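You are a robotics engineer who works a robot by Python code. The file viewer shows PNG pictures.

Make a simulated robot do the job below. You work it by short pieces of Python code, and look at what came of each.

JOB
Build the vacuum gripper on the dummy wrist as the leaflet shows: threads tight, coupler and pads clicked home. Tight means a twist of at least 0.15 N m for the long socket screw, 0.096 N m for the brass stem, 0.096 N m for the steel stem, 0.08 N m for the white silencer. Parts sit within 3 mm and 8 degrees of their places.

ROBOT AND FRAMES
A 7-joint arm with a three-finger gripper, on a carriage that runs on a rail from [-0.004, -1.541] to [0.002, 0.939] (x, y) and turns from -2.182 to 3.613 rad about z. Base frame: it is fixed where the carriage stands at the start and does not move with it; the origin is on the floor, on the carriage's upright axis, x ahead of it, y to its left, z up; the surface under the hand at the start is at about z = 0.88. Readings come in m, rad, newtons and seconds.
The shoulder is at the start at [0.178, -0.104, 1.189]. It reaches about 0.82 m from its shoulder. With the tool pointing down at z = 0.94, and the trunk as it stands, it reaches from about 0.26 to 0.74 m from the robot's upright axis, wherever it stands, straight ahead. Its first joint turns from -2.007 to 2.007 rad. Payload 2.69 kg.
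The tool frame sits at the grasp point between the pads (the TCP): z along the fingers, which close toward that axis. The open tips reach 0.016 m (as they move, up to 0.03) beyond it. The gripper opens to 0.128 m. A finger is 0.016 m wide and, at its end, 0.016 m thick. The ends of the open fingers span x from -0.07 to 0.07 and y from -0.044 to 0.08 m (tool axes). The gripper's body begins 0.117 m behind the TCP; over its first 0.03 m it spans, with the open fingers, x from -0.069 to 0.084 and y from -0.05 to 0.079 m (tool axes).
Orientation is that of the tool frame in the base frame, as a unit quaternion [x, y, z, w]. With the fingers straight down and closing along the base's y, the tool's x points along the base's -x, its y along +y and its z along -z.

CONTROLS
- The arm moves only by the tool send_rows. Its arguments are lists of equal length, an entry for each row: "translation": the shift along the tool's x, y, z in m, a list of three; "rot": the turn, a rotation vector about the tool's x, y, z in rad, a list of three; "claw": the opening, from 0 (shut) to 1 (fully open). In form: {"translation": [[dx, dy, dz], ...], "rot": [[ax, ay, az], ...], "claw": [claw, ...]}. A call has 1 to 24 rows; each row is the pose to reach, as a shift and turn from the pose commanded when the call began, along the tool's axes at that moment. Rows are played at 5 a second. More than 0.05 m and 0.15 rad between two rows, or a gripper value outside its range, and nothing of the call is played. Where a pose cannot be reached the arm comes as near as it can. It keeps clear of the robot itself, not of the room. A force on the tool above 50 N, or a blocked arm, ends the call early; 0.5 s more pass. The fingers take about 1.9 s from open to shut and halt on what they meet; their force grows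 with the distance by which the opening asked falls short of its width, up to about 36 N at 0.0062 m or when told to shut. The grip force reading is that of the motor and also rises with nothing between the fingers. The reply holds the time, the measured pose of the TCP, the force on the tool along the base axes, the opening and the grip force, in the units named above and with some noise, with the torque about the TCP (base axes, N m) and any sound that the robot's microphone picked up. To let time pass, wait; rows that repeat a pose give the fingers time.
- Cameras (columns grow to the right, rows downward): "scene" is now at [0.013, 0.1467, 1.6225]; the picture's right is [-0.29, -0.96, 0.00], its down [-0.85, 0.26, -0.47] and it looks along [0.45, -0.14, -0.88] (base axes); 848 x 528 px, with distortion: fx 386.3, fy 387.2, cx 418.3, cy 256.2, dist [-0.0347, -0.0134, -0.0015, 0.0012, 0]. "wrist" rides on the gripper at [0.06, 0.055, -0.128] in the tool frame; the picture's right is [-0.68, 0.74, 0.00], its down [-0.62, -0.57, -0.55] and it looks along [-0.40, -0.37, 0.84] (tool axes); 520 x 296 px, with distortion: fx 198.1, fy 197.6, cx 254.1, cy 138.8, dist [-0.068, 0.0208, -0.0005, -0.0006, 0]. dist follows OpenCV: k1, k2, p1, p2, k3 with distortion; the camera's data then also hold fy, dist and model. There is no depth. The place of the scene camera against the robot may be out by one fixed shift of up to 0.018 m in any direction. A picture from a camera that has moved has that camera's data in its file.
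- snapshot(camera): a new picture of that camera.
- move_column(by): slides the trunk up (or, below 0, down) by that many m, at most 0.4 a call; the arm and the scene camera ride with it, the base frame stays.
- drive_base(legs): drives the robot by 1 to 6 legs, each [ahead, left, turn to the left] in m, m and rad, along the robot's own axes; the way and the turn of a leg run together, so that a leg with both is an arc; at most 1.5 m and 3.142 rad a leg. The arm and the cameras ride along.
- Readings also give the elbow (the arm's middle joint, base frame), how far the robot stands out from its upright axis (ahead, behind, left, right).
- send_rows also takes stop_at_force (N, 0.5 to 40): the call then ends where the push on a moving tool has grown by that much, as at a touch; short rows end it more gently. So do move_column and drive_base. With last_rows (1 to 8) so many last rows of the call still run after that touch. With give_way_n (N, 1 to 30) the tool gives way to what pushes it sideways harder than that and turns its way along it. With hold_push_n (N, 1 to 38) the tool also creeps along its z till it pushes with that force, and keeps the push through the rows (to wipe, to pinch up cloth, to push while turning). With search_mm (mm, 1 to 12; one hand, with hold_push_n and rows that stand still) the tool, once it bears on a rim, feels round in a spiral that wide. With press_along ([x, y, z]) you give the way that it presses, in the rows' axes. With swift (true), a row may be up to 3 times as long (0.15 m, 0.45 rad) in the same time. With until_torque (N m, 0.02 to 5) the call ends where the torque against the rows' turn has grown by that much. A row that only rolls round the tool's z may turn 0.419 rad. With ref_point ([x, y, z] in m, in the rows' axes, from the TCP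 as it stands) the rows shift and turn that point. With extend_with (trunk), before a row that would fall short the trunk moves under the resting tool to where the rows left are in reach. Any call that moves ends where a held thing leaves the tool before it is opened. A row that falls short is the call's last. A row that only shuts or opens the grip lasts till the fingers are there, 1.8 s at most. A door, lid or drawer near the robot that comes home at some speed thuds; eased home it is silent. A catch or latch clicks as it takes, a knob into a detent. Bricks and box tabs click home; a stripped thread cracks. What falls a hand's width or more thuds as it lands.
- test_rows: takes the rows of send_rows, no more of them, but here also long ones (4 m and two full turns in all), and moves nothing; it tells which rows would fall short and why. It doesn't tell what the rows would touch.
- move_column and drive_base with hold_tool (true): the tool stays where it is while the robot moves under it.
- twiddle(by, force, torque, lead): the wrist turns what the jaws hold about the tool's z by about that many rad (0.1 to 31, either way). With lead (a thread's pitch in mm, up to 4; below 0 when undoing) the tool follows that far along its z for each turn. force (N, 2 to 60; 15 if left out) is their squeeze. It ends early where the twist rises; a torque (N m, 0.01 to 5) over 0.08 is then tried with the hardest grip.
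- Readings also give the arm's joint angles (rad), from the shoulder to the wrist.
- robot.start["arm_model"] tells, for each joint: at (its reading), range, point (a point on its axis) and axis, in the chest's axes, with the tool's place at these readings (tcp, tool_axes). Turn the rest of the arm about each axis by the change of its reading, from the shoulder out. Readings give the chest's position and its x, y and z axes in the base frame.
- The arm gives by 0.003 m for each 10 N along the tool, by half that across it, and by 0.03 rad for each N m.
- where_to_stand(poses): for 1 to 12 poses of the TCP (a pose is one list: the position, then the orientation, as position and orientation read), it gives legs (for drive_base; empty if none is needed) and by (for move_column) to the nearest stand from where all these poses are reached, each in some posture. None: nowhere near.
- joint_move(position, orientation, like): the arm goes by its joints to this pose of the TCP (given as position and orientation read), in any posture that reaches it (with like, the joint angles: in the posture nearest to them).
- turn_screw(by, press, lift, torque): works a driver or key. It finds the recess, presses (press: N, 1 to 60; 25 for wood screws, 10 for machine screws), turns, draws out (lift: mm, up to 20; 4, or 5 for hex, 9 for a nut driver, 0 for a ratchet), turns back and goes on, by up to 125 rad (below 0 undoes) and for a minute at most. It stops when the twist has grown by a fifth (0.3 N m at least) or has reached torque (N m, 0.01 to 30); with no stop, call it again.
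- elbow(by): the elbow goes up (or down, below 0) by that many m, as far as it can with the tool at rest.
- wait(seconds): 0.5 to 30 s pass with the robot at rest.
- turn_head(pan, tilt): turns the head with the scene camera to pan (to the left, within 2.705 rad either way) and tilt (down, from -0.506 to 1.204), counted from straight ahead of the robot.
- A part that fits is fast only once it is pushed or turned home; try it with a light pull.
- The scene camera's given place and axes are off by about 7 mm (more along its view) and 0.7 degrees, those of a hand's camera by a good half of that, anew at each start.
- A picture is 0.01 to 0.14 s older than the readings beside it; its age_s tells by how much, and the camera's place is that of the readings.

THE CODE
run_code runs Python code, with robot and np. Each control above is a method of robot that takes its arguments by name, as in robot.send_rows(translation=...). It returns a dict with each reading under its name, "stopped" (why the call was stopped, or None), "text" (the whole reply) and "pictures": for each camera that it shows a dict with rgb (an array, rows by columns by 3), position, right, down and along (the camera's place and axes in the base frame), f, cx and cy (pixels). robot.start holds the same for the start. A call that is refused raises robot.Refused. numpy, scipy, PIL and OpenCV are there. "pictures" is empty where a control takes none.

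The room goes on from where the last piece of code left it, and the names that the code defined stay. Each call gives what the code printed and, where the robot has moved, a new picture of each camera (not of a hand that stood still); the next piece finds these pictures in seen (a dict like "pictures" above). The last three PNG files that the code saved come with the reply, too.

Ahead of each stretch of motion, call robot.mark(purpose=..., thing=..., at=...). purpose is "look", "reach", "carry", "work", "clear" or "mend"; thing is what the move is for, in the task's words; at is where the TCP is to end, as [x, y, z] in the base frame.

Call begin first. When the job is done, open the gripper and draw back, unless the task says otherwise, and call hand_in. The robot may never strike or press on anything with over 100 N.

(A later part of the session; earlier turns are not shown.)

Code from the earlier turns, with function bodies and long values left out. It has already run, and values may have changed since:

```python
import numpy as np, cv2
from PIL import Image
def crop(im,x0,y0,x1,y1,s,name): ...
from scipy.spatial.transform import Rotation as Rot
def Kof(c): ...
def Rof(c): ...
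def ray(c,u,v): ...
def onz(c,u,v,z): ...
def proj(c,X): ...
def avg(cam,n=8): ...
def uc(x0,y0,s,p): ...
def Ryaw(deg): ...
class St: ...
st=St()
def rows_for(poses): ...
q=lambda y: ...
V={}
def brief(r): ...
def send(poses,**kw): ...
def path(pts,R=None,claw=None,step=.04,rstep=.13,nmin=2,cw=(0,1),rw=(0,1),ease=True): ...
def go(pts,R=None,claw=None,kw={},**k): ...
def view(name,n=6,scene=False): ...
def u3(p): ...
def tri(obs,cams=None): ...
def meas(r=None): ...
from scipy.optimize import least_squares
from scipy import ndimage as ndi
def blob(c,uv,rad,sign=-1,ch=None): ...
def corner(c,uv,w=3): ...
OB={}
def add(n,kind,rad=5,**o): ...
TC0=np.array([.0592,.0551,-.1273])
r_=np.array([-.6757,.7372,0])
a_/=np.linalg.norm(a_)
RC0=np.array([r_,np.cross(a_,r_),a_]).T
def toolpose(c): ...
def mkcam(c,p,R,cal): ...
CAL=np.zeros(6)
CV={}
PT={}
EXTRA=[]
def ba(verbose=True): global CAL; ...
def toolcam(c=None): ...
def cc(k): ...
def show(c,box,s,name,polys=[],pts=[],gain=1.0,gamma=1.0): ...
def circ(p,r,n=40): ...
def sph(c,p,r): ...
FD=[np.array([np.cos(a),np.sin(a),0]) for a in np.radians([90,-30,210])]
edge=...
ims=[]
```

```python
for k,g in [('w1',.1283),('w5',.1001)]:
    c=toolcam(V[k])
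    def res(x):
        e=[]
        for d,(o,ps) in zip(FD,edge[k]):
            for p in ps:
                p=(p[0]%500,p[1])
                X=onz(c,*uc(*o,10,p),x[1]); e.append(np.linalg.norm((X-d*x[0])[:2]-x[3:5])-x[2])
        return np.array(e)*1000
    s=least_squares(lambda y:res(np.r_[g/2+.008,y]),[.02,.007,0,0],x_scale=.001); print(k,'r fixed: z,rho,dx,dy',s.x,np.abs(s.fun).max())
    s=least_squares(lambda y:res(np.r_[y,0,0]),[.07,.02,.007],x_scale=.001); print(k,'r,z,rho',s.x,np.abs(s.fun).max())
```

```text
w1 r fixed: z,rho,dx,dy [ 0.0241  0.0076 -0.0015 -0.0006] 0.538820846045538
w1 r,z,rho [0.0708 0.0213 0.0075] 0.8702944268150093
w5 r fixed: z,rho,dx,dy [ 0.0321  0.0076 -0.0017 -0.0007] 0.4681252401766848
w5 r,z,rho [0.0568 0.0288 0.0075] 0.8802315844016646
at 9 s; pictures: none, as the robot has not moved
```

```python
def fing(cal,cams,pts):
    c=mkcam(V['w1'],np.zeros(3),Rot.identity(),cal); e=[]
    for d,(o,ps) in zip(FD,edge['w1']):
        for p in ps:
            X=onz(c,*uc(*o,10,(p[0]%500,p[1])),.016); e.append(np.linalg.norm((X-d*.0720)[:2])-.0076)
    return np.array(e)/.0004
EXTRA[:]=[fing]
ba()
c=cc('w5'); zs=PT['sp_c'][2]
A=[onz(c,*u3(p),zs) for p in [(794,40),(743,127),(891,8),(652,1)]]; print(A)
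d=A[2]-A[1]; print(np.linalg.norm(d),np.degrees(np.arctan2(d[1],d[0]))); d=A[3]-A[1]; print(np.degrees(np.arctan2(d[1],d[0])))
for p in [(414,42),(395,146),(376,258),(429,315),(506,1)]: print(onz(c,*u3(p),.905))
```

```text
cal [ 0.0009  0.0025 -0.0075  0.0058  0.0036 -0.0072] sd [0.0004 0.0004 0.0004 0.0019 0.0018 0.0013] cost 45.78326609392459 107
w0 [-0.45  0.01 -0.04 -0.    1.7   0.22]
w1 [ 0.22 -0.01  0.12 -0.23 -0.75  0.18]
w2 [ 0.29 -0.25  0.14  0.47 -0.85 -0.31]
w3 [0.74 0.06 0.41 0.8  0.15 0.2 ]
w4 [-0.48  0.52 -0.11 -1.    0.01 -0.79]
w5 [-0.24 -0.26 -0.59  1.31  0.63  1.14]
flangehole [0.4457 0.1574 0.9412] 0.07
rackh1 [ 0.514  -0.1803  0.8949] 0.14
rackh2 [ 0.5138 -0.2286  0.8945] 0.12
sp_c [0.4225 0.2717 0.8984] 0.02
sp_b [0.4175 0.2544 0.8984] 0.0
sp_k1 [0.388  0.2522 0.899 ] 0.14
sp_k2 [0.4421 0.2369 0.8992] 0.05
sp_k3 [0.4576 0.2911 0.8994] 0.25
thickpin [0.4456 0.1397 0.9721] 0.3
thinpin [0.4454 0.1761 0.9733] 0.09
bolt_fr [0.4063 0.1039 0.89  ] 0.09
bolt_fl [0.4066 0.2116 0.8892] 0.24
bolt_bl [0.4855 0.2109 0.8883] 0.33
bolt_br [0.4843 0.1035 0.8894] 0.0
pl_fl [0.397  0.2216 0.8837] 0.38
pl_br [0.4938 0.0934 0.8873] 0.4
pl_bl [0.4952 0.222  0.8852] 0.0
pl_fr [0.3968 0.0946 0.8891] 0.13
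sil [0.4559 0.0164 0.9233] 0.39
cart [ 0.4835 -0.0621  0.9192] 0.28
screw [ 0.5154 -0.0369  0.9362] 0.16
rk1 [ 0.494  -0.2585  0.894 ] 0.24
rk2 [ 0.5347 -0.2581  0.8942] 0.13
rk3 [ 0.4952 -0.0069  0.8942] 0.8
rk4 [ 0.5348 -0.0068  0.8953] 0.26
keyend [ 0.401  -0.1594  0.8786] 0.31
keyend2 [ 0.401  -0.252   0.8822] 0.22
leaf [0.6627 0.0348 0.8819] 0.28
[array([0.4898, 0.3115, 0.8984]), array([0.4602, 0.3122, 0.8984]), array([0.5122, 0.2914, 0.8984]), array([0.4764, 0.3532, 0.8984])]
0.0559847616018287 -21.774210716852707
68.54213701328528
[0.4307 0.4098 0.905 ]
[0.3978 0.4077 0.905 ]
[0.3555 0.4047 0.905 ]
[0.3432 0.3818 0.905 ]
[0.455  0.3889 0.905 ]
at 9 s; pictures: none, as the robot has not moved
```

```python
def dirv(a): return np.array([np.cos(np.radians(a)),np.sin(np.radians(a)),0])
spc=np.array([.4965,.3280,0]); tp=spc-.008*dirv(158.4)
robot.mark(purpose='reach',thing='yellow spacer',at=[float(tp[0]),float(tp[1]),.912])
go([tp[0],tp[1],.95],-51.6,claw=.74); c=view('w6',scene=True)
crop(c['rgb'],0,0,520,296,3,'a.png')
```

```text
t 11.4 p [0.504  0.3256 0.9498] ypr [-51.54  -0.05  -0.1 ] F [0.2, -0.3, 0.3] T [0.0, 0.03, -0.01] gap 0.0942 gf 0.1 stopped None
    joint angles: [-0.37, -0.365, 0.778, 1.681, -0.209, 0.796, 1.431]
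    joints allow a turn about the tool's z of: [1.745, -4.363]
at 11 s; pictures: scene, wrist, a.png
```

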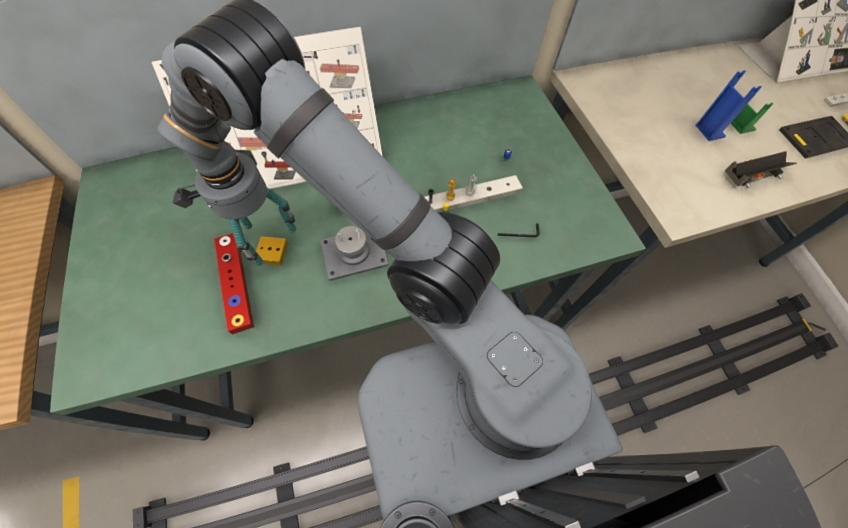

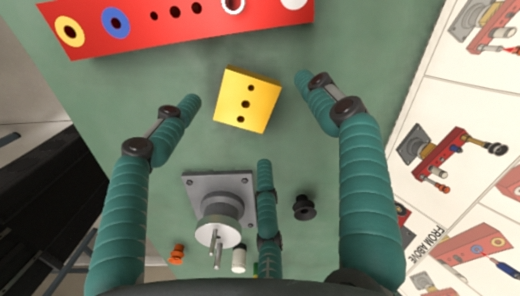

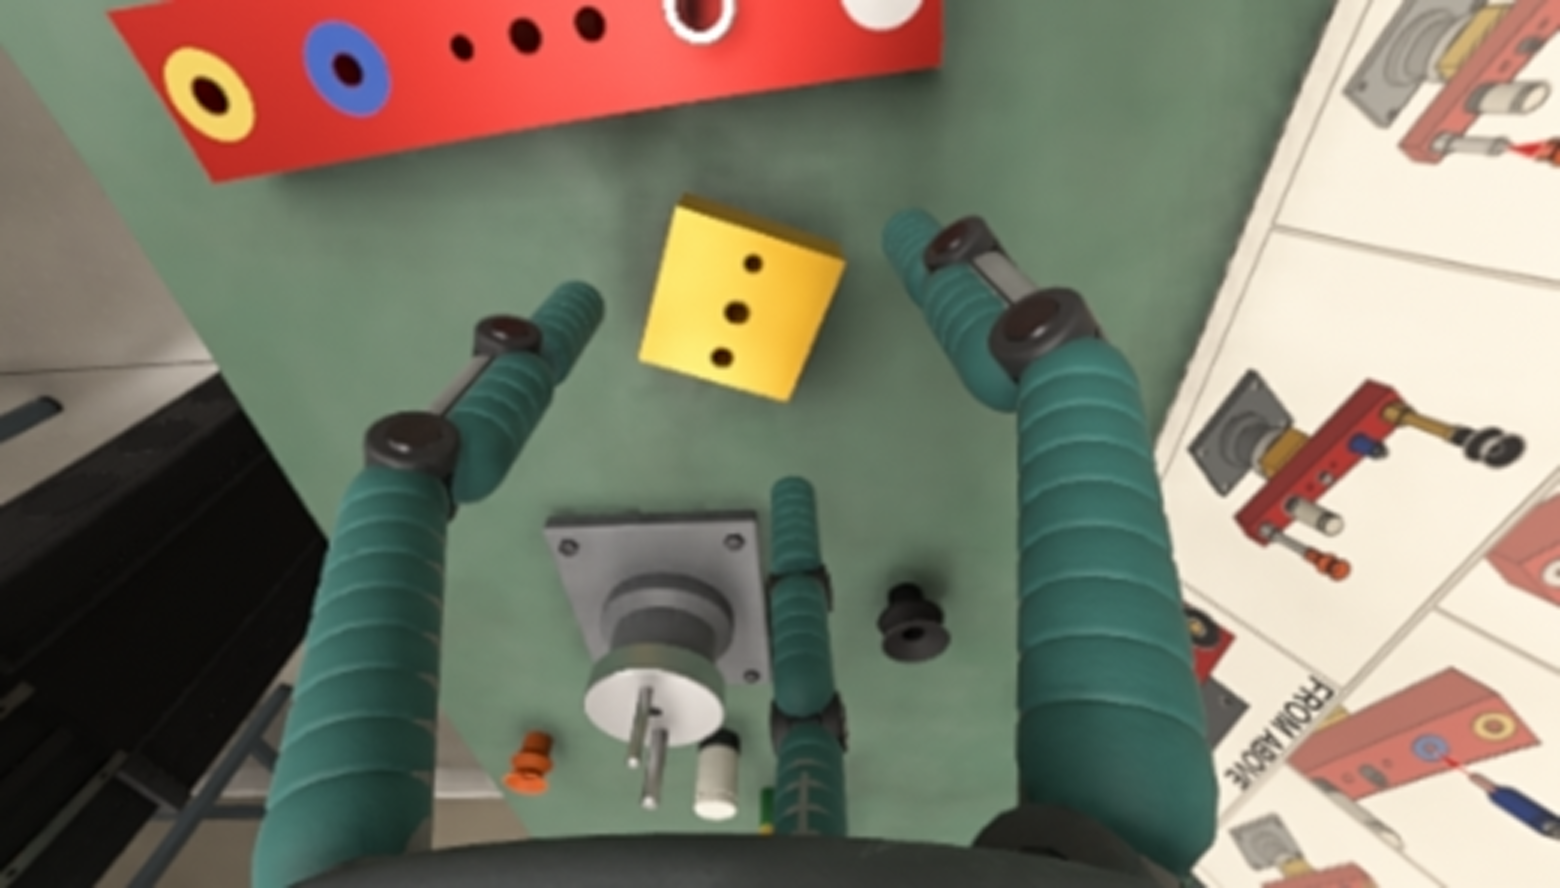

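```python
add('b_thin','d',6,w5=(414,42),w6=(462,47)); add('b_blue','d',7,w5=(395,146),w6=(347,70)); add('b_yel','d',7,w5=(376,258)); add('b_yel','d',10,w6=(210,95))
add('b_k1','m',w5=(429,315),w6=(214,184)); add('b_k2','m',w5=(313,267),w6=(108,13))
add('sp2_b','d',7,w5=(794,40),w6=(722,357)); add('sp2_k1','m',w5=(743,127),w6=(638,357)); add('sp2_k2','m',w5=(891,8),w6=(788,402))
add('bolt_fl','m',w6=(569,547)); add('bolt_bl','m',w6=(735,542)); add('bolt_br','m',w6=(752,677)); add('sil','m',w6=(716,807))
add('thickpin','m',w6=(649,803)); add('thinpin','m',w6=(634,764))
ba()
c=cc('w6'); zs=.899
for p in [(753,263),(737,312),(722,357)]: print(onz(c,*blob(c,u3(p),6),zs))
print([onz(c,*u3(p),zs) for p in [(677,205),(847,264),(788,402),(638,357)]])
print([onz(c,*u3((685,193)),z) for z in [.878,.88,.882]])
```

```text
cal [ 0.0011  0.0028 -0.0073  0.0076  0.0026 -0.0076] sd [0.0003 0.0003 0.0004 0.0017 0.0017 0.0012] cost 55.4921969600679 127
w0 [-0.44  0.   -0.04 -0.01  1.69  0.21]
w1 [ 0.23 -0.07  0.14 -0.36 -0.72  0.16]
w2 [ 0.23 -0.3   0.07  0.72 -0.64 -0.16]
w3 [0.61 0.16 0.26 1.4  0.31 0.25]
w4 [-0.41  0.69 -0.35 -0.76  0.07 -0.65]
w5 [-0.27 -0.27 -0.79  0.91  0.32  1.53]
w6 [ 0.08 -0.07  0.58 -1.24  0.47 -0.24]
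flangehole [0.4457 0.1573 0.9406] 0.05
rackh1 [ 0.5142 -0.1808  0.895 ] 0.14
rackh2 [ 0.5141 -0.229   0.8947] 0.13
sp_c [0.4224 0.2717 0.8978] 0.03
sp_b [0.4174 0.2544 0.8979] 0.01
sp_k1 [0.3879 0.2522 0.8985] 0.13
sp_k2 [0.442  0.2369 0.8987] 0.05
sp_k3 [0.4575 0.2912 0.8988] 0.26
thickpin [0.4456 0.1396 0.9715] 0.45
thinpin [0.4457 0.1756 0.9719] 0.25
bolt_fr [0.4063 0.1037 0.8894] 0.09
bolt_fl [0.4065 0.2115 0.8889] 0.21
bolt_bl [0.4852 0.2112 0.8889] 0.4
bolt_br [0.4843 0.1033 0.8892] 0.13
pl_fl [0.3969 0.2215 0.8835] 0.37
pl_br [0.4938 0.0932 0.8869] 0.44
pl_bl [0.4951 0.222  0.8849] 0.01
pl_fr [0.3967 0.0943 0.8885] 0.13
sil [0.4561 0.0158 0.9226] 0.38
cart [ 0.4837 -0.0625  0.919 ] 0.28
screw [ 0.5155 -0.0372  0.9361] 0.16
rk1 [ 0.4942 -0.2589  0.8942] 0.24
rk2 [ 0.5349 -0.2585  0.8944] 0.15
rk3 [ 0.4954 -0.0072  0.8939] 0.79
rk4 [ 0.5349 -0.0072  0.8949] 0.29
keyend [ 0.4012 -0.1599  0.8786] 0.3
keyend2 [ 0.4011 -0.2527  0.8823] 0.19
leaf [0.6631 0.0346 0.8814] 0.25
b_thin [0.4292 0.4118 0.8998] 0.01
b_blue [0.3953 0.4095 0.9   ] 0.03
b_yel [0.3524 0.4067 0.9003] 0.02
b_k1 [0.3393 0.3833 0.8999] 0.18
b_k2 [0.3363 0.427  0.9   ] 0.21
sp2_b [0.4897 0.3116 0.8975] 0.01
sp2_k1 [0.4595 0.3121 0.895 ] 0.2
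sp2_k2 [0.5122 0.2913 0.8974] 0.11
[0.5033 0.3455 0.899 ]
[0.4966 0.3289 0.899 ]
[0.4899 0.3123 0.899 ]
[array([0.4817, 0.3653, 0.899 ]), array([0.5334, 0.3435, 0.899 ]), array([0.5123, 0.2923, 0.899 ]), array([0.4605, 0.3142, 0.899 ])]
[array([0.4814, 0.3642, 0.878 ]), array([0.4817, 0.3646, 0.88  ]), array([0.482, 0.365, 0.882])]
at 11 s; pictures: none, as the robot has not moved
```

```python
G=lambda gap: gap/.1283
def grip(gap,n=1,**kw): return send([(st.p.copy(),st.R,G(gap))]*n,**kw)
spc=np.array([.4966,.3284,0]); tp=spc-.0075*dirv(158.0)
go([tp[0],tp[1]-.0004,.912],-52.0,claw=G(.086),step=.015)
grip(.060)
c=view('w7'); crop(c['rgb'],130,40,390,220,5,'a.png')
```

```text
t 13.0 p [0.5023 0.3255 0.9126] ypr [-52.21  -0.15  -0.05] F [-0.4, -0.3, -0.4] T [-0.04, 0.0, -0.03] gap 0.085 gf 0.0 stopped None
    joint angles: [-0.37, -0.367, 0.869, 1.686, -0.178, 0.681, 1.475]
    joints allow a turn about the tool's z of: [1.571, -4.538]
t 14.2 p [0.5022 0.3256 0.9127] ypr [-52.21  -0.15  -0.05] F [0.3, -1.3, 3.5] T [0.01, 0.04, 0.03] gap 0.0667 gf 34.7 stopped None
    mean force: [-0.18, 0.44, 0.73]
    joint angles: [-0.37, -0.367, 0.871, 1.684, -0.178, 0.682, 1.473]
    joints allow a turn about the tool's z of: [1.571, -4.538]
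at 14 s; pictures: scene, wrist, a.png
```

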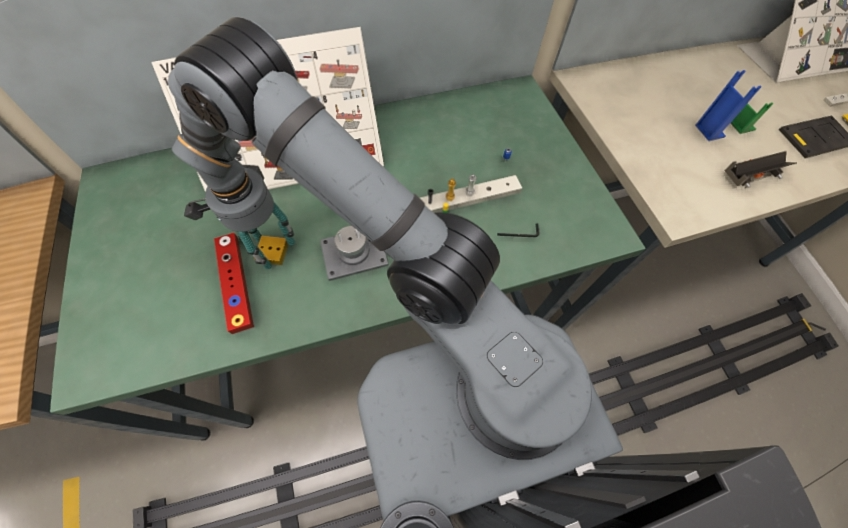

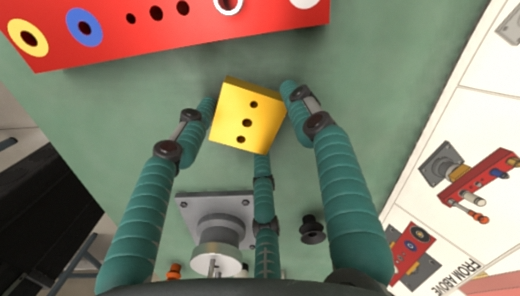

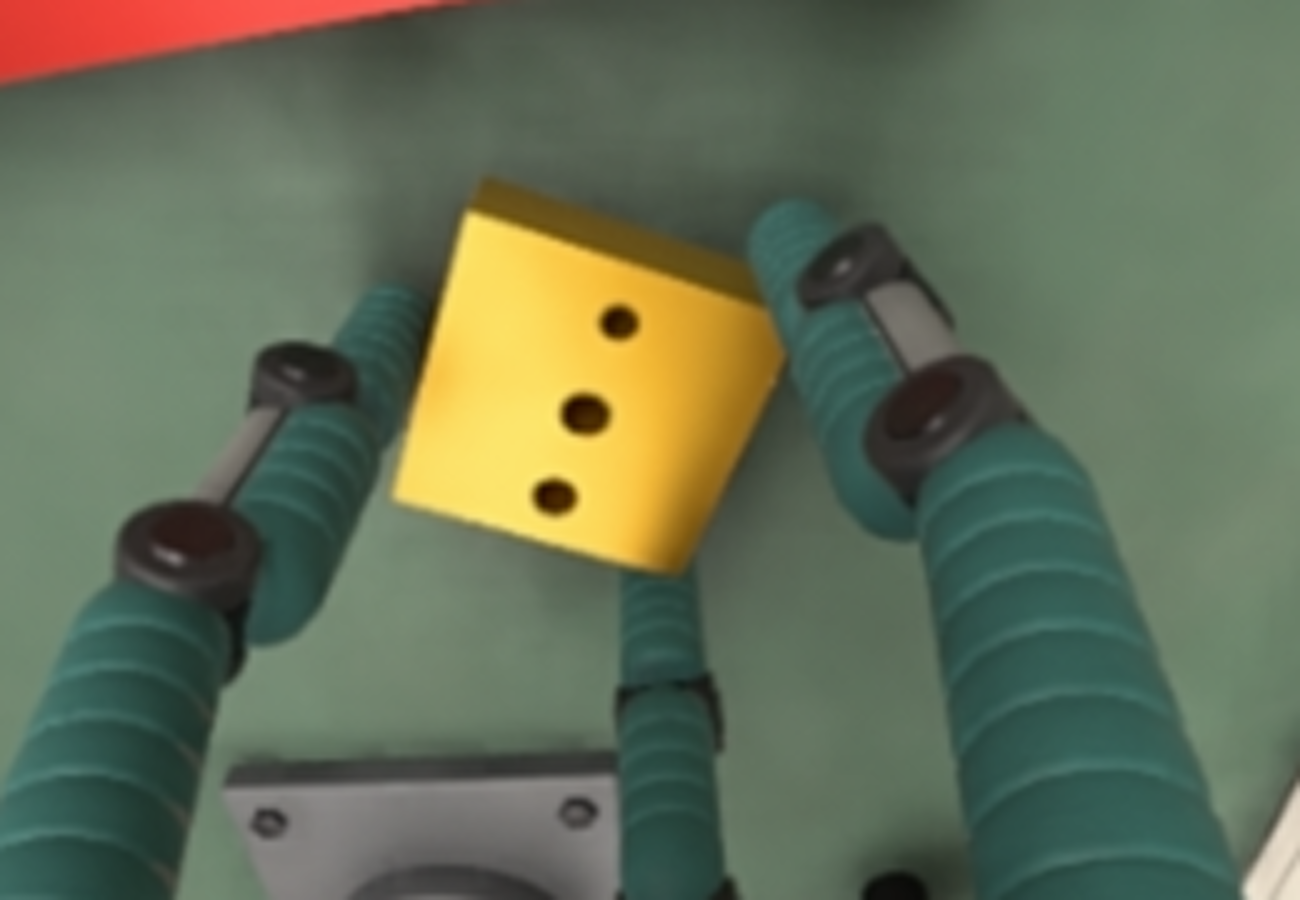

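```python
def uvs(x0,y0,s,ps): return [uc(x0,y0,s,p) for p in ps]
hu=uvs(130,40,5,[(619,322),(585,414),(554,496)])
def sp_in_hand(k):
    c=toolcam(V[k]); U=[blob(V[k],u,7.5) for u in hu]
    f=lambda z:[onz(c,*u,z) for u in U]
    H=f(.015); sc=.036/np.linalg.norm(H[0]-H[2]); z=c['position'][2]+(.015-c['position'][2])*sc
    print(k,np.round(U,2).tolist(),'z by scale',z,H); return H
H7=sp_in_hand('w7')
robot.mark(purpose='carry',thing='yellow spacer',at=[.452,.1575,.973])
go([[.500,.320,.965],[.475,.25,1.015]],-36,rw=(.25,1))
c=view('w8'); H8=sp_in_hand('w8'); crop(c['rgb'],130,40,390,260,5,'a.png')
```

```text
w7 [[253.37, 104.05], [246.59, 122.4], [240.45, 138.92]] z by scale 0.014585474853143127 [array([0.0132, 0.013 , 0.015 ]), array([ 0.0045, -0.0027,  0.015 ]), array([-0.0043, -0.0186,  0.015 ])]
t 15.7 p [0.4736 0.2494 1.0125] ypr [-36.     0.11  -0.04] F [0.5, -0.3, -1.5] T [-0.02, 0.03, 0.02] gap 0.0667 gf 34.2 stopped None
    joint angles: [-0.239, -0.442, 0.466, 1.979, -0.206, 0.81, 1.094]
    joints allow a turn about the tool's z of: [2.094, -4.189]
w8 [[253.46, 104.07], [246.69, 122.44], [240.65, 138.95]] z by scale 0.01463264161122571 [array([0.0131, 0.0131, 0.015 ]), array([ 0.0044, -0.0027,  0.015 ]), array([-0.0044, -0.0185,  0.015 ])]
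at 16 s; pictures: scene, wrist, a.png
```

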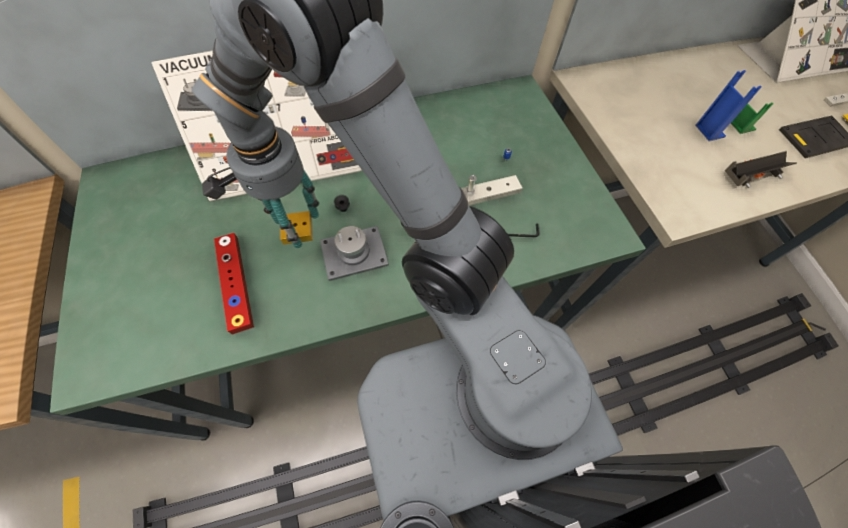

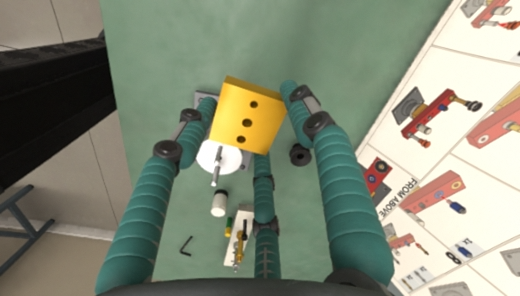

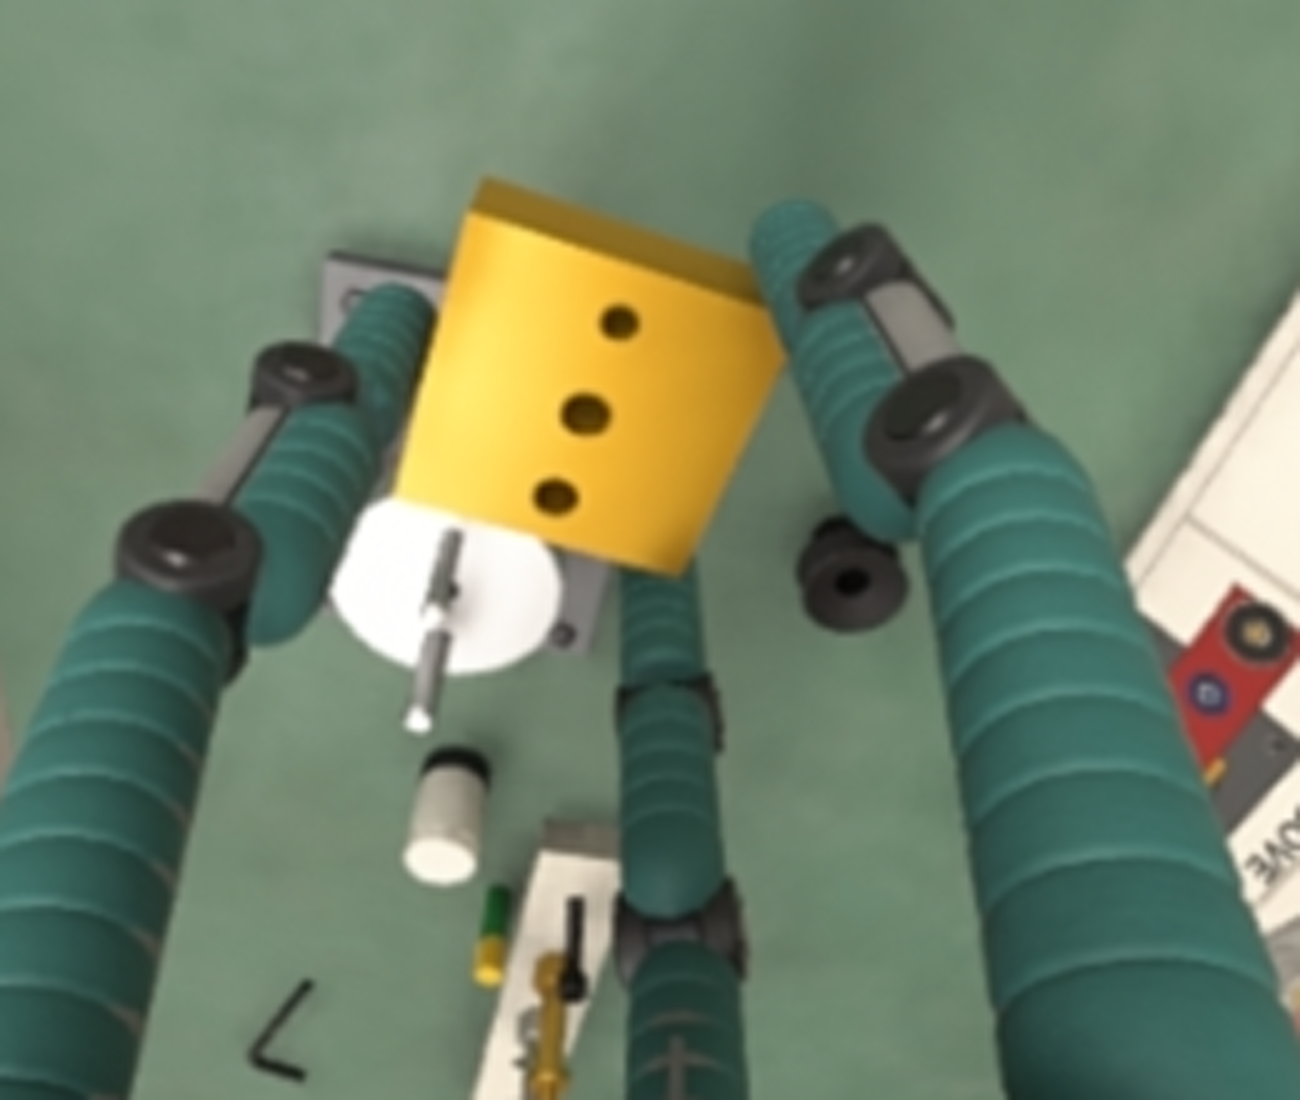

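```python
def addc(k,x0,y0,s,**o):
    for n,p in o.items(): OB.setdefault(n,{})[k]=uc(x0,y0,s,p)
addc('w8',130,40,5,thickpin=(418,721),thinpin=(431,609),bolt_br=(563,635),sil=(440,862),cart=(488,976),screw=(572,991),rk3=(538,851),keyend=(309,982))
addc('w7',130,40,5,bolt_fl=(269,824),bolt_bl=(579,813))
ba(False); print(PT['thickpin'],PT['thinpin'],PT['flangehole'])
CEN=np.array([.4457,.1575,0])
Rt=Ryaw(-29.25); off=Rt.apply([.0045,-.0026,0])
tgt=CEN-off; print(tgt)
go([[tgt[0]+.004,tgt[1]+.02,1.016],[tgt[0],tgt[1],1.010]],Rt,step=.025)
c=view('w9'); H9=sp_in_hand('w9'); cm=cc('w9')
print('tool from cam',cm['tp'],[cm['tp']+cm['tR'].apply(h) for h in H9])
show(cm,(130,20,390,240),5,'a.png',pts=[PT[n] for n in ['bolt_fl','bolt_bl','bolt_fr','bolt_br','sil','cart','screw']])
```

```text
cal [ 0.0012  0.0026 -0.0073  0.0068  0.002  -0.0077] sd [0.0003 0.0003 0.0004 0.0016 0.0016 0.0011] cost 72.86787402290815 147
[0.4457 0.1396 0.9712] [0.4457 0.1758 0.9715] [0.4458 0.1573 0.9404]
[0.4509 0.1576 0.    ]
t 17.2 p [0.451  0.1584 1.0093] ypr [-29.32  -0.03  -0.11] F [0.6, 0.1, -0.6] T [0.0, 0.0, -0.01] gap 0.0667 gf 34.3 stopped None
    joint angles: [-0.077, -0.478, 0.326, 2.267, -0.168, 0.637, 0.906]
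    joints allow a turn about the tool's z of: [2.269, -4.014]
w9 [[253.53, 104.04], [246.66, 122.45], [240.66, 138.95]] z by scale 0.01451937957759225 [array([0.0131, 0.0131, 0.015 ]), array([ 0.0044, -0.0027,  0.015 ]), array([-0.0044, -0.0185,  0.015 ])]
tool from cam [0.4516 0.1577 1.0095] [array([0.4467, 0.1755, 0.9945]), array([0.4465, 0.1574, 0.9945]), array([0.4464, 0.1394, 0.9946])]
at 17 s; pictures: scene, wrist, a.png
```

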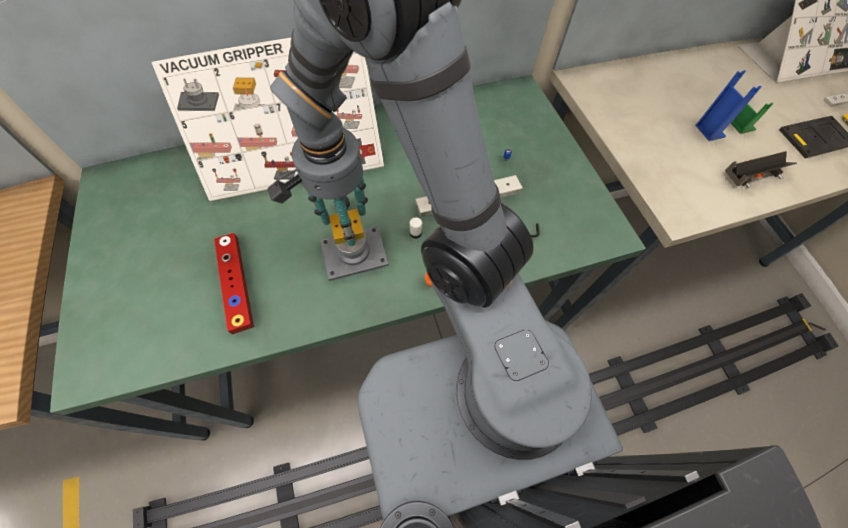

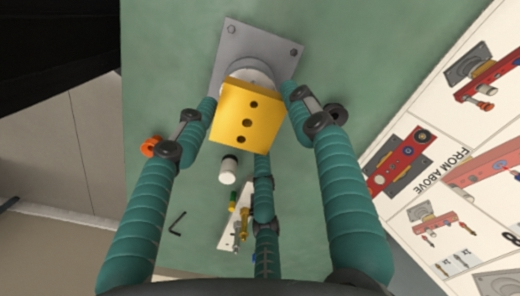

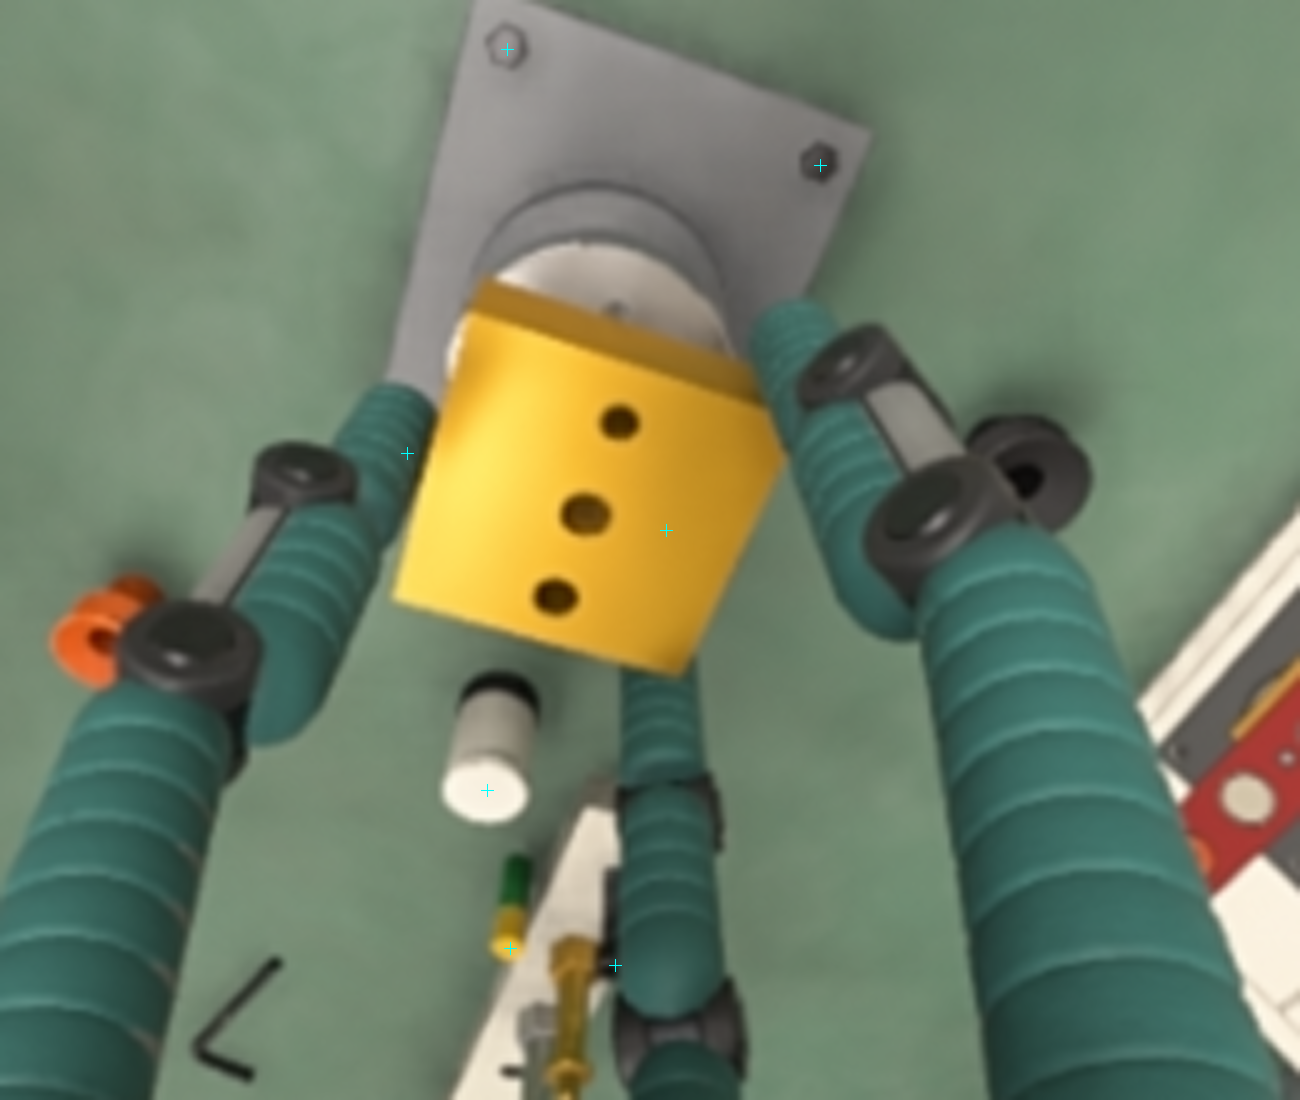

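```python
addc('w9',130,20,5,bolt_fl=(506,46),bolt_bl=(819,162),sil=(486,791),cart=(508,948),keyend=(278,962),keyend2=(251,1078),rk3=(583,806))
ba(False); cm=cc('w9'); HW=[cm['tp']+cm['tR'].apply(h) for h in H9]; print(cm['tp'],HW,PT['thinpin'],PT['thickpin'])
err=(PT['thinpin']+PT['thickpin'])/2-(HW[0]+HW[2])/2; err[2]=0; print(err)
assert np.linalg.norm(err)<.002
p=st.p+err
r=send([(np.r_[p[:2],z],st.R,st.claw) for z in [1.007,1.005,1.003,1.001,.999,.996,.992,.988]],stop_at_force=4)
```

```text
cal [ 0.0013  0.0025 -0.0073  0.0066  0.0016 -0.0079] sd [0.0003 0.0003 0.0004 0.0015 0.0016 0.0011] cost 80.21848650529994 161
[0.4521 0.1575 1.0093] [array([0.4471, 0.1753, 0.9942]), array([0.4469, 0.1572, 0.9942]), array([0.4469, 0.1392, 0.9943])] [0.4456 0.1759 0.9716] [0.4456 0.1396 0.9711]
[-0.0013  0.0004  0.    ]
t 18.4 p [0.4506 0.1585 1.0048] ypr [-29.32  -0.14  -0.08] F [0.7, -0.9, -1.0] T [-0.01, -0.01, 0.03] gap 0.0667 gf 34.2 stopped stopped in row 4: the force on the tool changed by as much as was asked; the commanded pose now lies on the row's line, as far along as the tool got
    joint angles: [-0.08, -0.478, 0.333, 2.276, -0.164, 0.618, 0.918]
    joints allow a turn about the tool's z of: [2.269, -4.014]
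    stopped in row 4: the force on the tool changed by as much as was asked; the commanded pose now lies on the row's line, as far along as the tool got
at 18 s; pictures: scene, wrist
```

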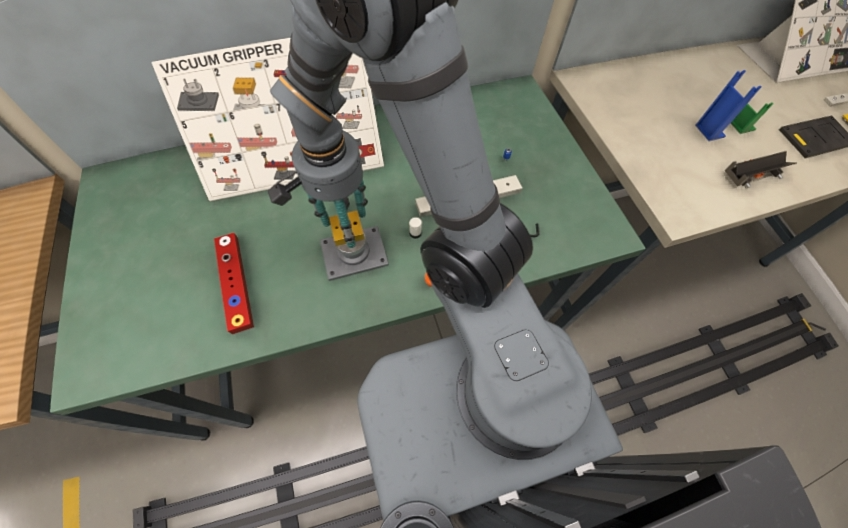

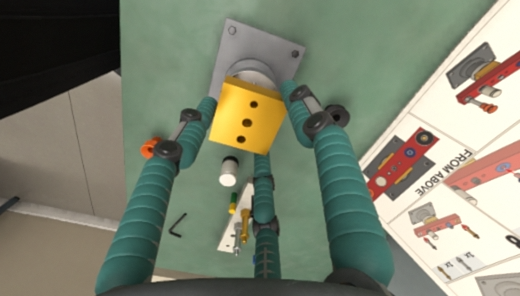

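```python
st.p[2]=1.0048
c=view('w10'); H10=sp_in_hand('w10'); cm=cc('w10')
print(cm['tp'],[cm['tp']+cm['tR'].apply(h) for h in H10])
show(cm,(180,10,330,170),8,'a.png',polys=[circ(np.r_[CEN[:2],.9404],.0315)],pts=[PT[n] for n in ['bolt_fl','bolt_bl']])
for u in hu:
    f=blob(c,u,7.5); t=toolcam(c); X=onz(t,*f,.0146); J=np.array([proj(t,X+d)[0]-proj(t,X)[0] for d in [[.001,0,0],[0,.001,0]]]); print('dia mm',2*np.sqrt(blob.area/abs(np.linalg.det(J))/np.pi))
c3=cc('w3'); show(c3,(220,85,290,155),14,'b.png',polys=[circ(np.r_[CEN[:2],.9404],.0315),circ(np.r_[.4457,.1755,.9404],.0025),circ(np.r_[.4456,.1395,.9404],.003),circ(np.r_[.4457,.1755,.9715],.0025),circ(np.r_[.4456,.1395,.9715],.003)])
```

```text
w10 [[253.5, 104.04], [246.68, 122.43], [240.65, 138.94]] z by scale 0.014616190723782008 [array([0.0131, 0.0131, 0.015 ]), array([ 0.0044, -0.0027,  0.015 ]), array([-0.0044, -0.0185,  0.015 ])]
[0.4504 0.1579 1.0053] [array([0.4453, 0.1757, 0.9902]), array([0.4452, 0.1576, 0.9903]), array([0.4451, 0.1396, 0.9903])]
dia mm 6.032919285481101
dia mm 8.319434837229684
dia mm 7.840386661938341
at 18 s; pictures: a.png, b.png
```

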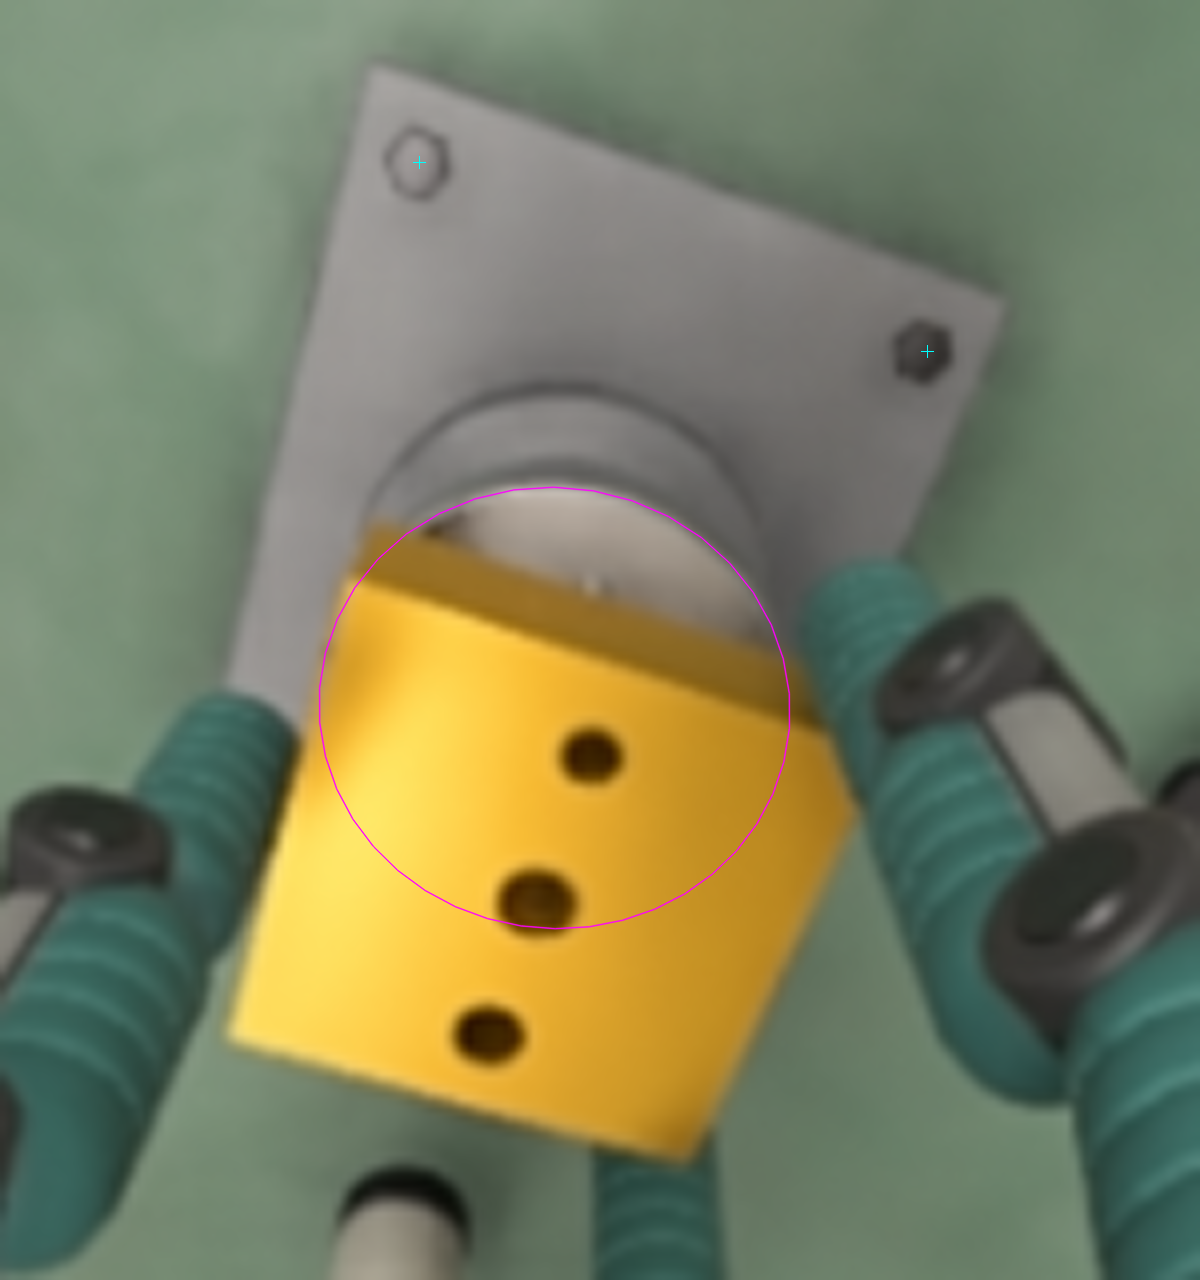

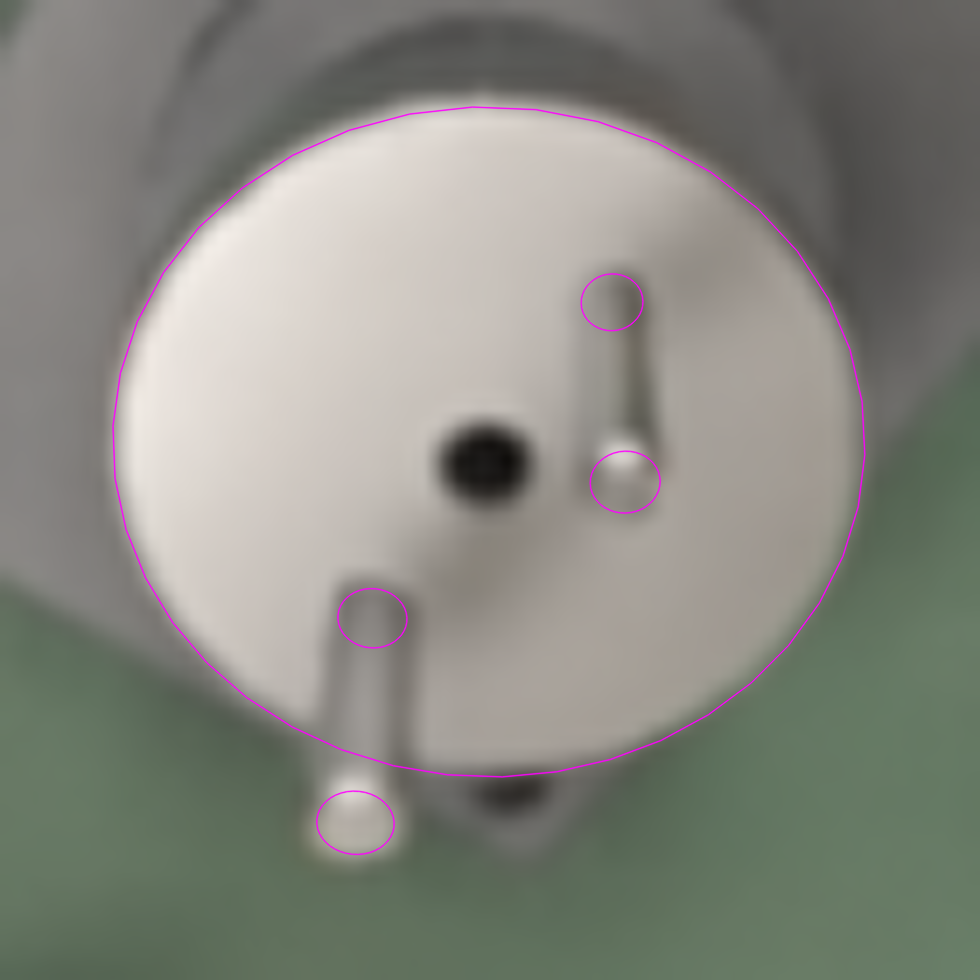

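```python
def sync(xy=True):
    p,R=meas()
    if xy: st.p=p.copy()
    else: st.p[2]=p[2]
r=send([(st.p.copy(),st.R,st.claw)]*2,hold_push_n=8,search_mm=3)
sync()
c=view('w11'); H=sp_in_hand('w11'); cm=cc('w11'); print(cm['tp'],[cm['tp']+cm['tR'].apply(h) for h in H])
show(cm,(180,10,330,170),6,'a.png',pts=[PT[n] for n in ['bolt_fl','bolt_bl']])
```

```text
t 23.0 p [0.4504 0.1583 0.9746] ypr [-29.32  -0.14  -0.08] F [-0.1, 0.3, -0.5] T [-0.01, 0.0, 0.01] gap 0.0667 gf 34.1 stopped stopped in row 2: it sank and bears again, or is held from two sides; the commanded pose is now the measured one
    mean force: [0.67, -0.21, 0.79]
    joint angles: [-0.08, -0.478, 0.431, 2.307, -0.126, 0.468, 0.958]
    joints allow a turn about the tool's z of: [2.269, -4.014]
    the tool went since the first touch: [0.0003, -0.0003, -0.0311]
    stopped in row 2: it sank and bears again, or is held from two sides; the commanded pose is now the measured one
w11 [[256.48, 104.34], [246.77, 122.54], [241.58, 138.98]] z by scale 0.013215115827633683 [array([0.0113, 0.0147, 0.015 ]), array([ 0.0043, -0.0027,  0.015 ]), array([-0.005 , -0.0179,  0.015 ])]
[0.4509 0.158  0.9759] [array([0.4482, 0.1763, 0.9608]), array([0.4458, 0.1577, 0.9609]), array([0.4464, 0.1399, 0.9609])]
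at 23 s; pictures: scene, wrist, a.png
```

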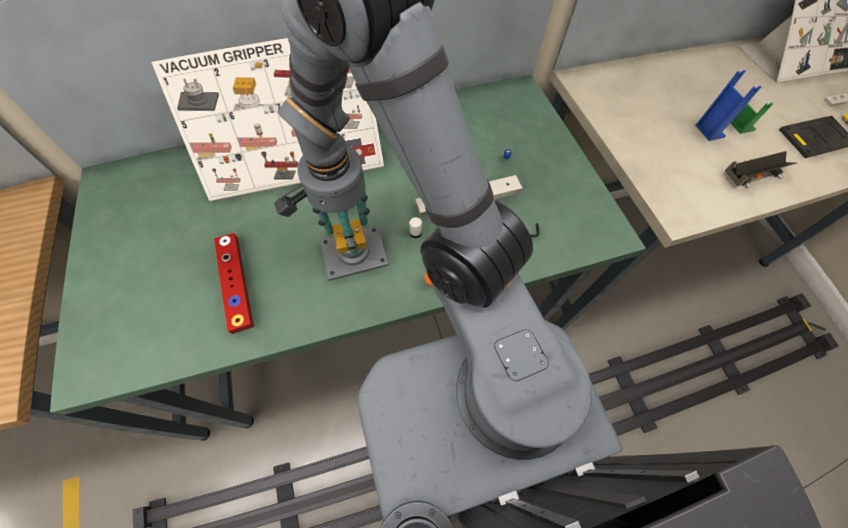

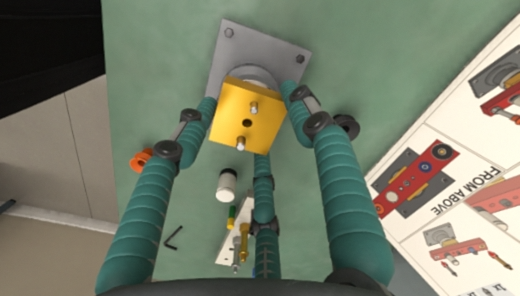

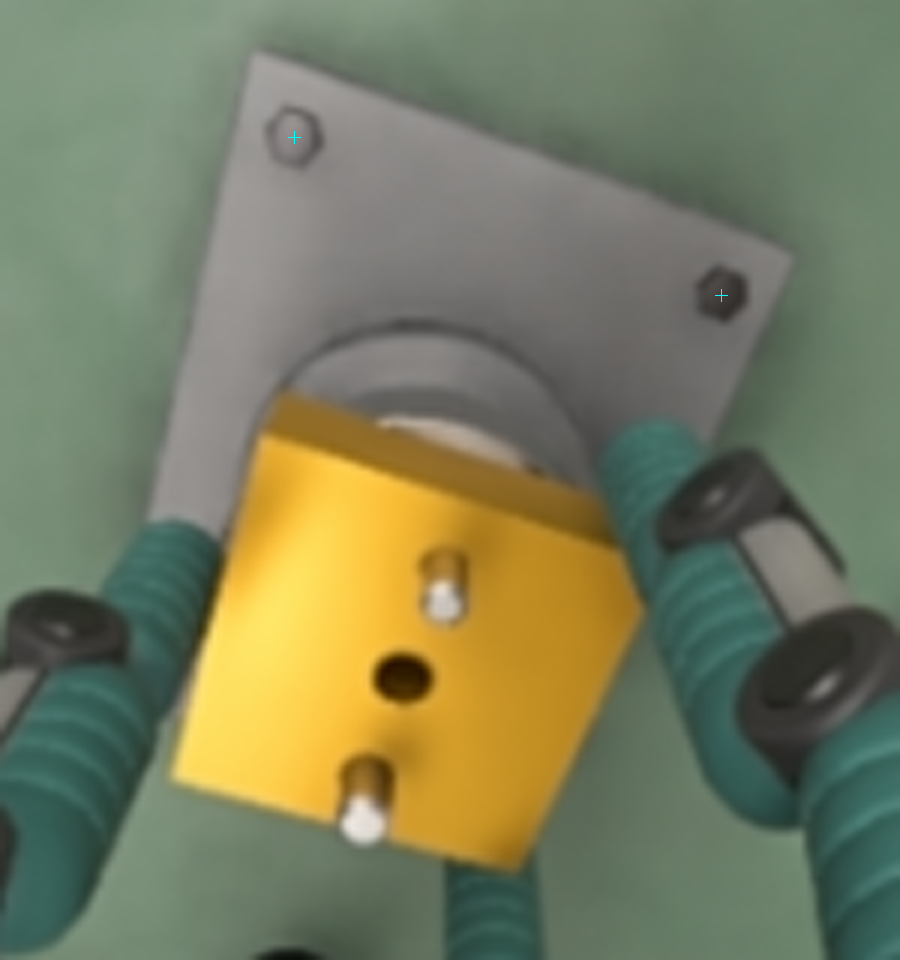

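```python
addc('w11',180,10,6,bolt_fl=(294,137),bolt_bl=(721,294),thinpin=(444,602),thickpin=(363,821))
robot.mark(purpose='clear',thing='yellow spacer',at=[.4504,.165,1.02])
grip(.080)
bc=np.array([.4472,.4130,0]); tp=bc-.010*dirv(93.8)
robot.mark(purpose='reach',thing='red beam',at=[float(tp[0]),float(tp[1]),.911])
go([[.4504,.160,1.005],[.450,.20,1.025],[.449,.31,1.005],[tp[0],tp[1],.96]],3.8,claw=G(.096),rw=(.15,1))
c=view('w12'); crop(c['rgb'],0,0,520,296,3,'a.png')
```

```text
t 23.8 p [0.4504 0.1582 0.9746] ypr [-29.32  -0.14  -0.08] F [-0.4, 0.7, 0.0] T [0.02, -0.02, -0.02] gap 0.0797 gf 0.0 stopped None
    mean force: [0.42, 0.17, -0.26]
    joint angles: [-0.08, -0.478, 0.431, 2.307, -0.127, 0.468, 0.958]
    joints allow a turn about the tool's z of: [2.269, -4.014]
t 26.3 p [0.4485 0.4015 0.9581] ypr [ 3.67  0.24 -0.45] F [-0.6, -0.6, -0.1] T [0.01, -0.03, 0.02] gap 0.095 gf 0.1 stopped None
    joint angles: [-0.456, -0.476, 0.806, 1.574, -0.239, 0.895, 0.634]
    joints allow a turn about the tool's z of: [2.443, -3.665]
at 26 s; pictures: scene, wrist, a.png
```

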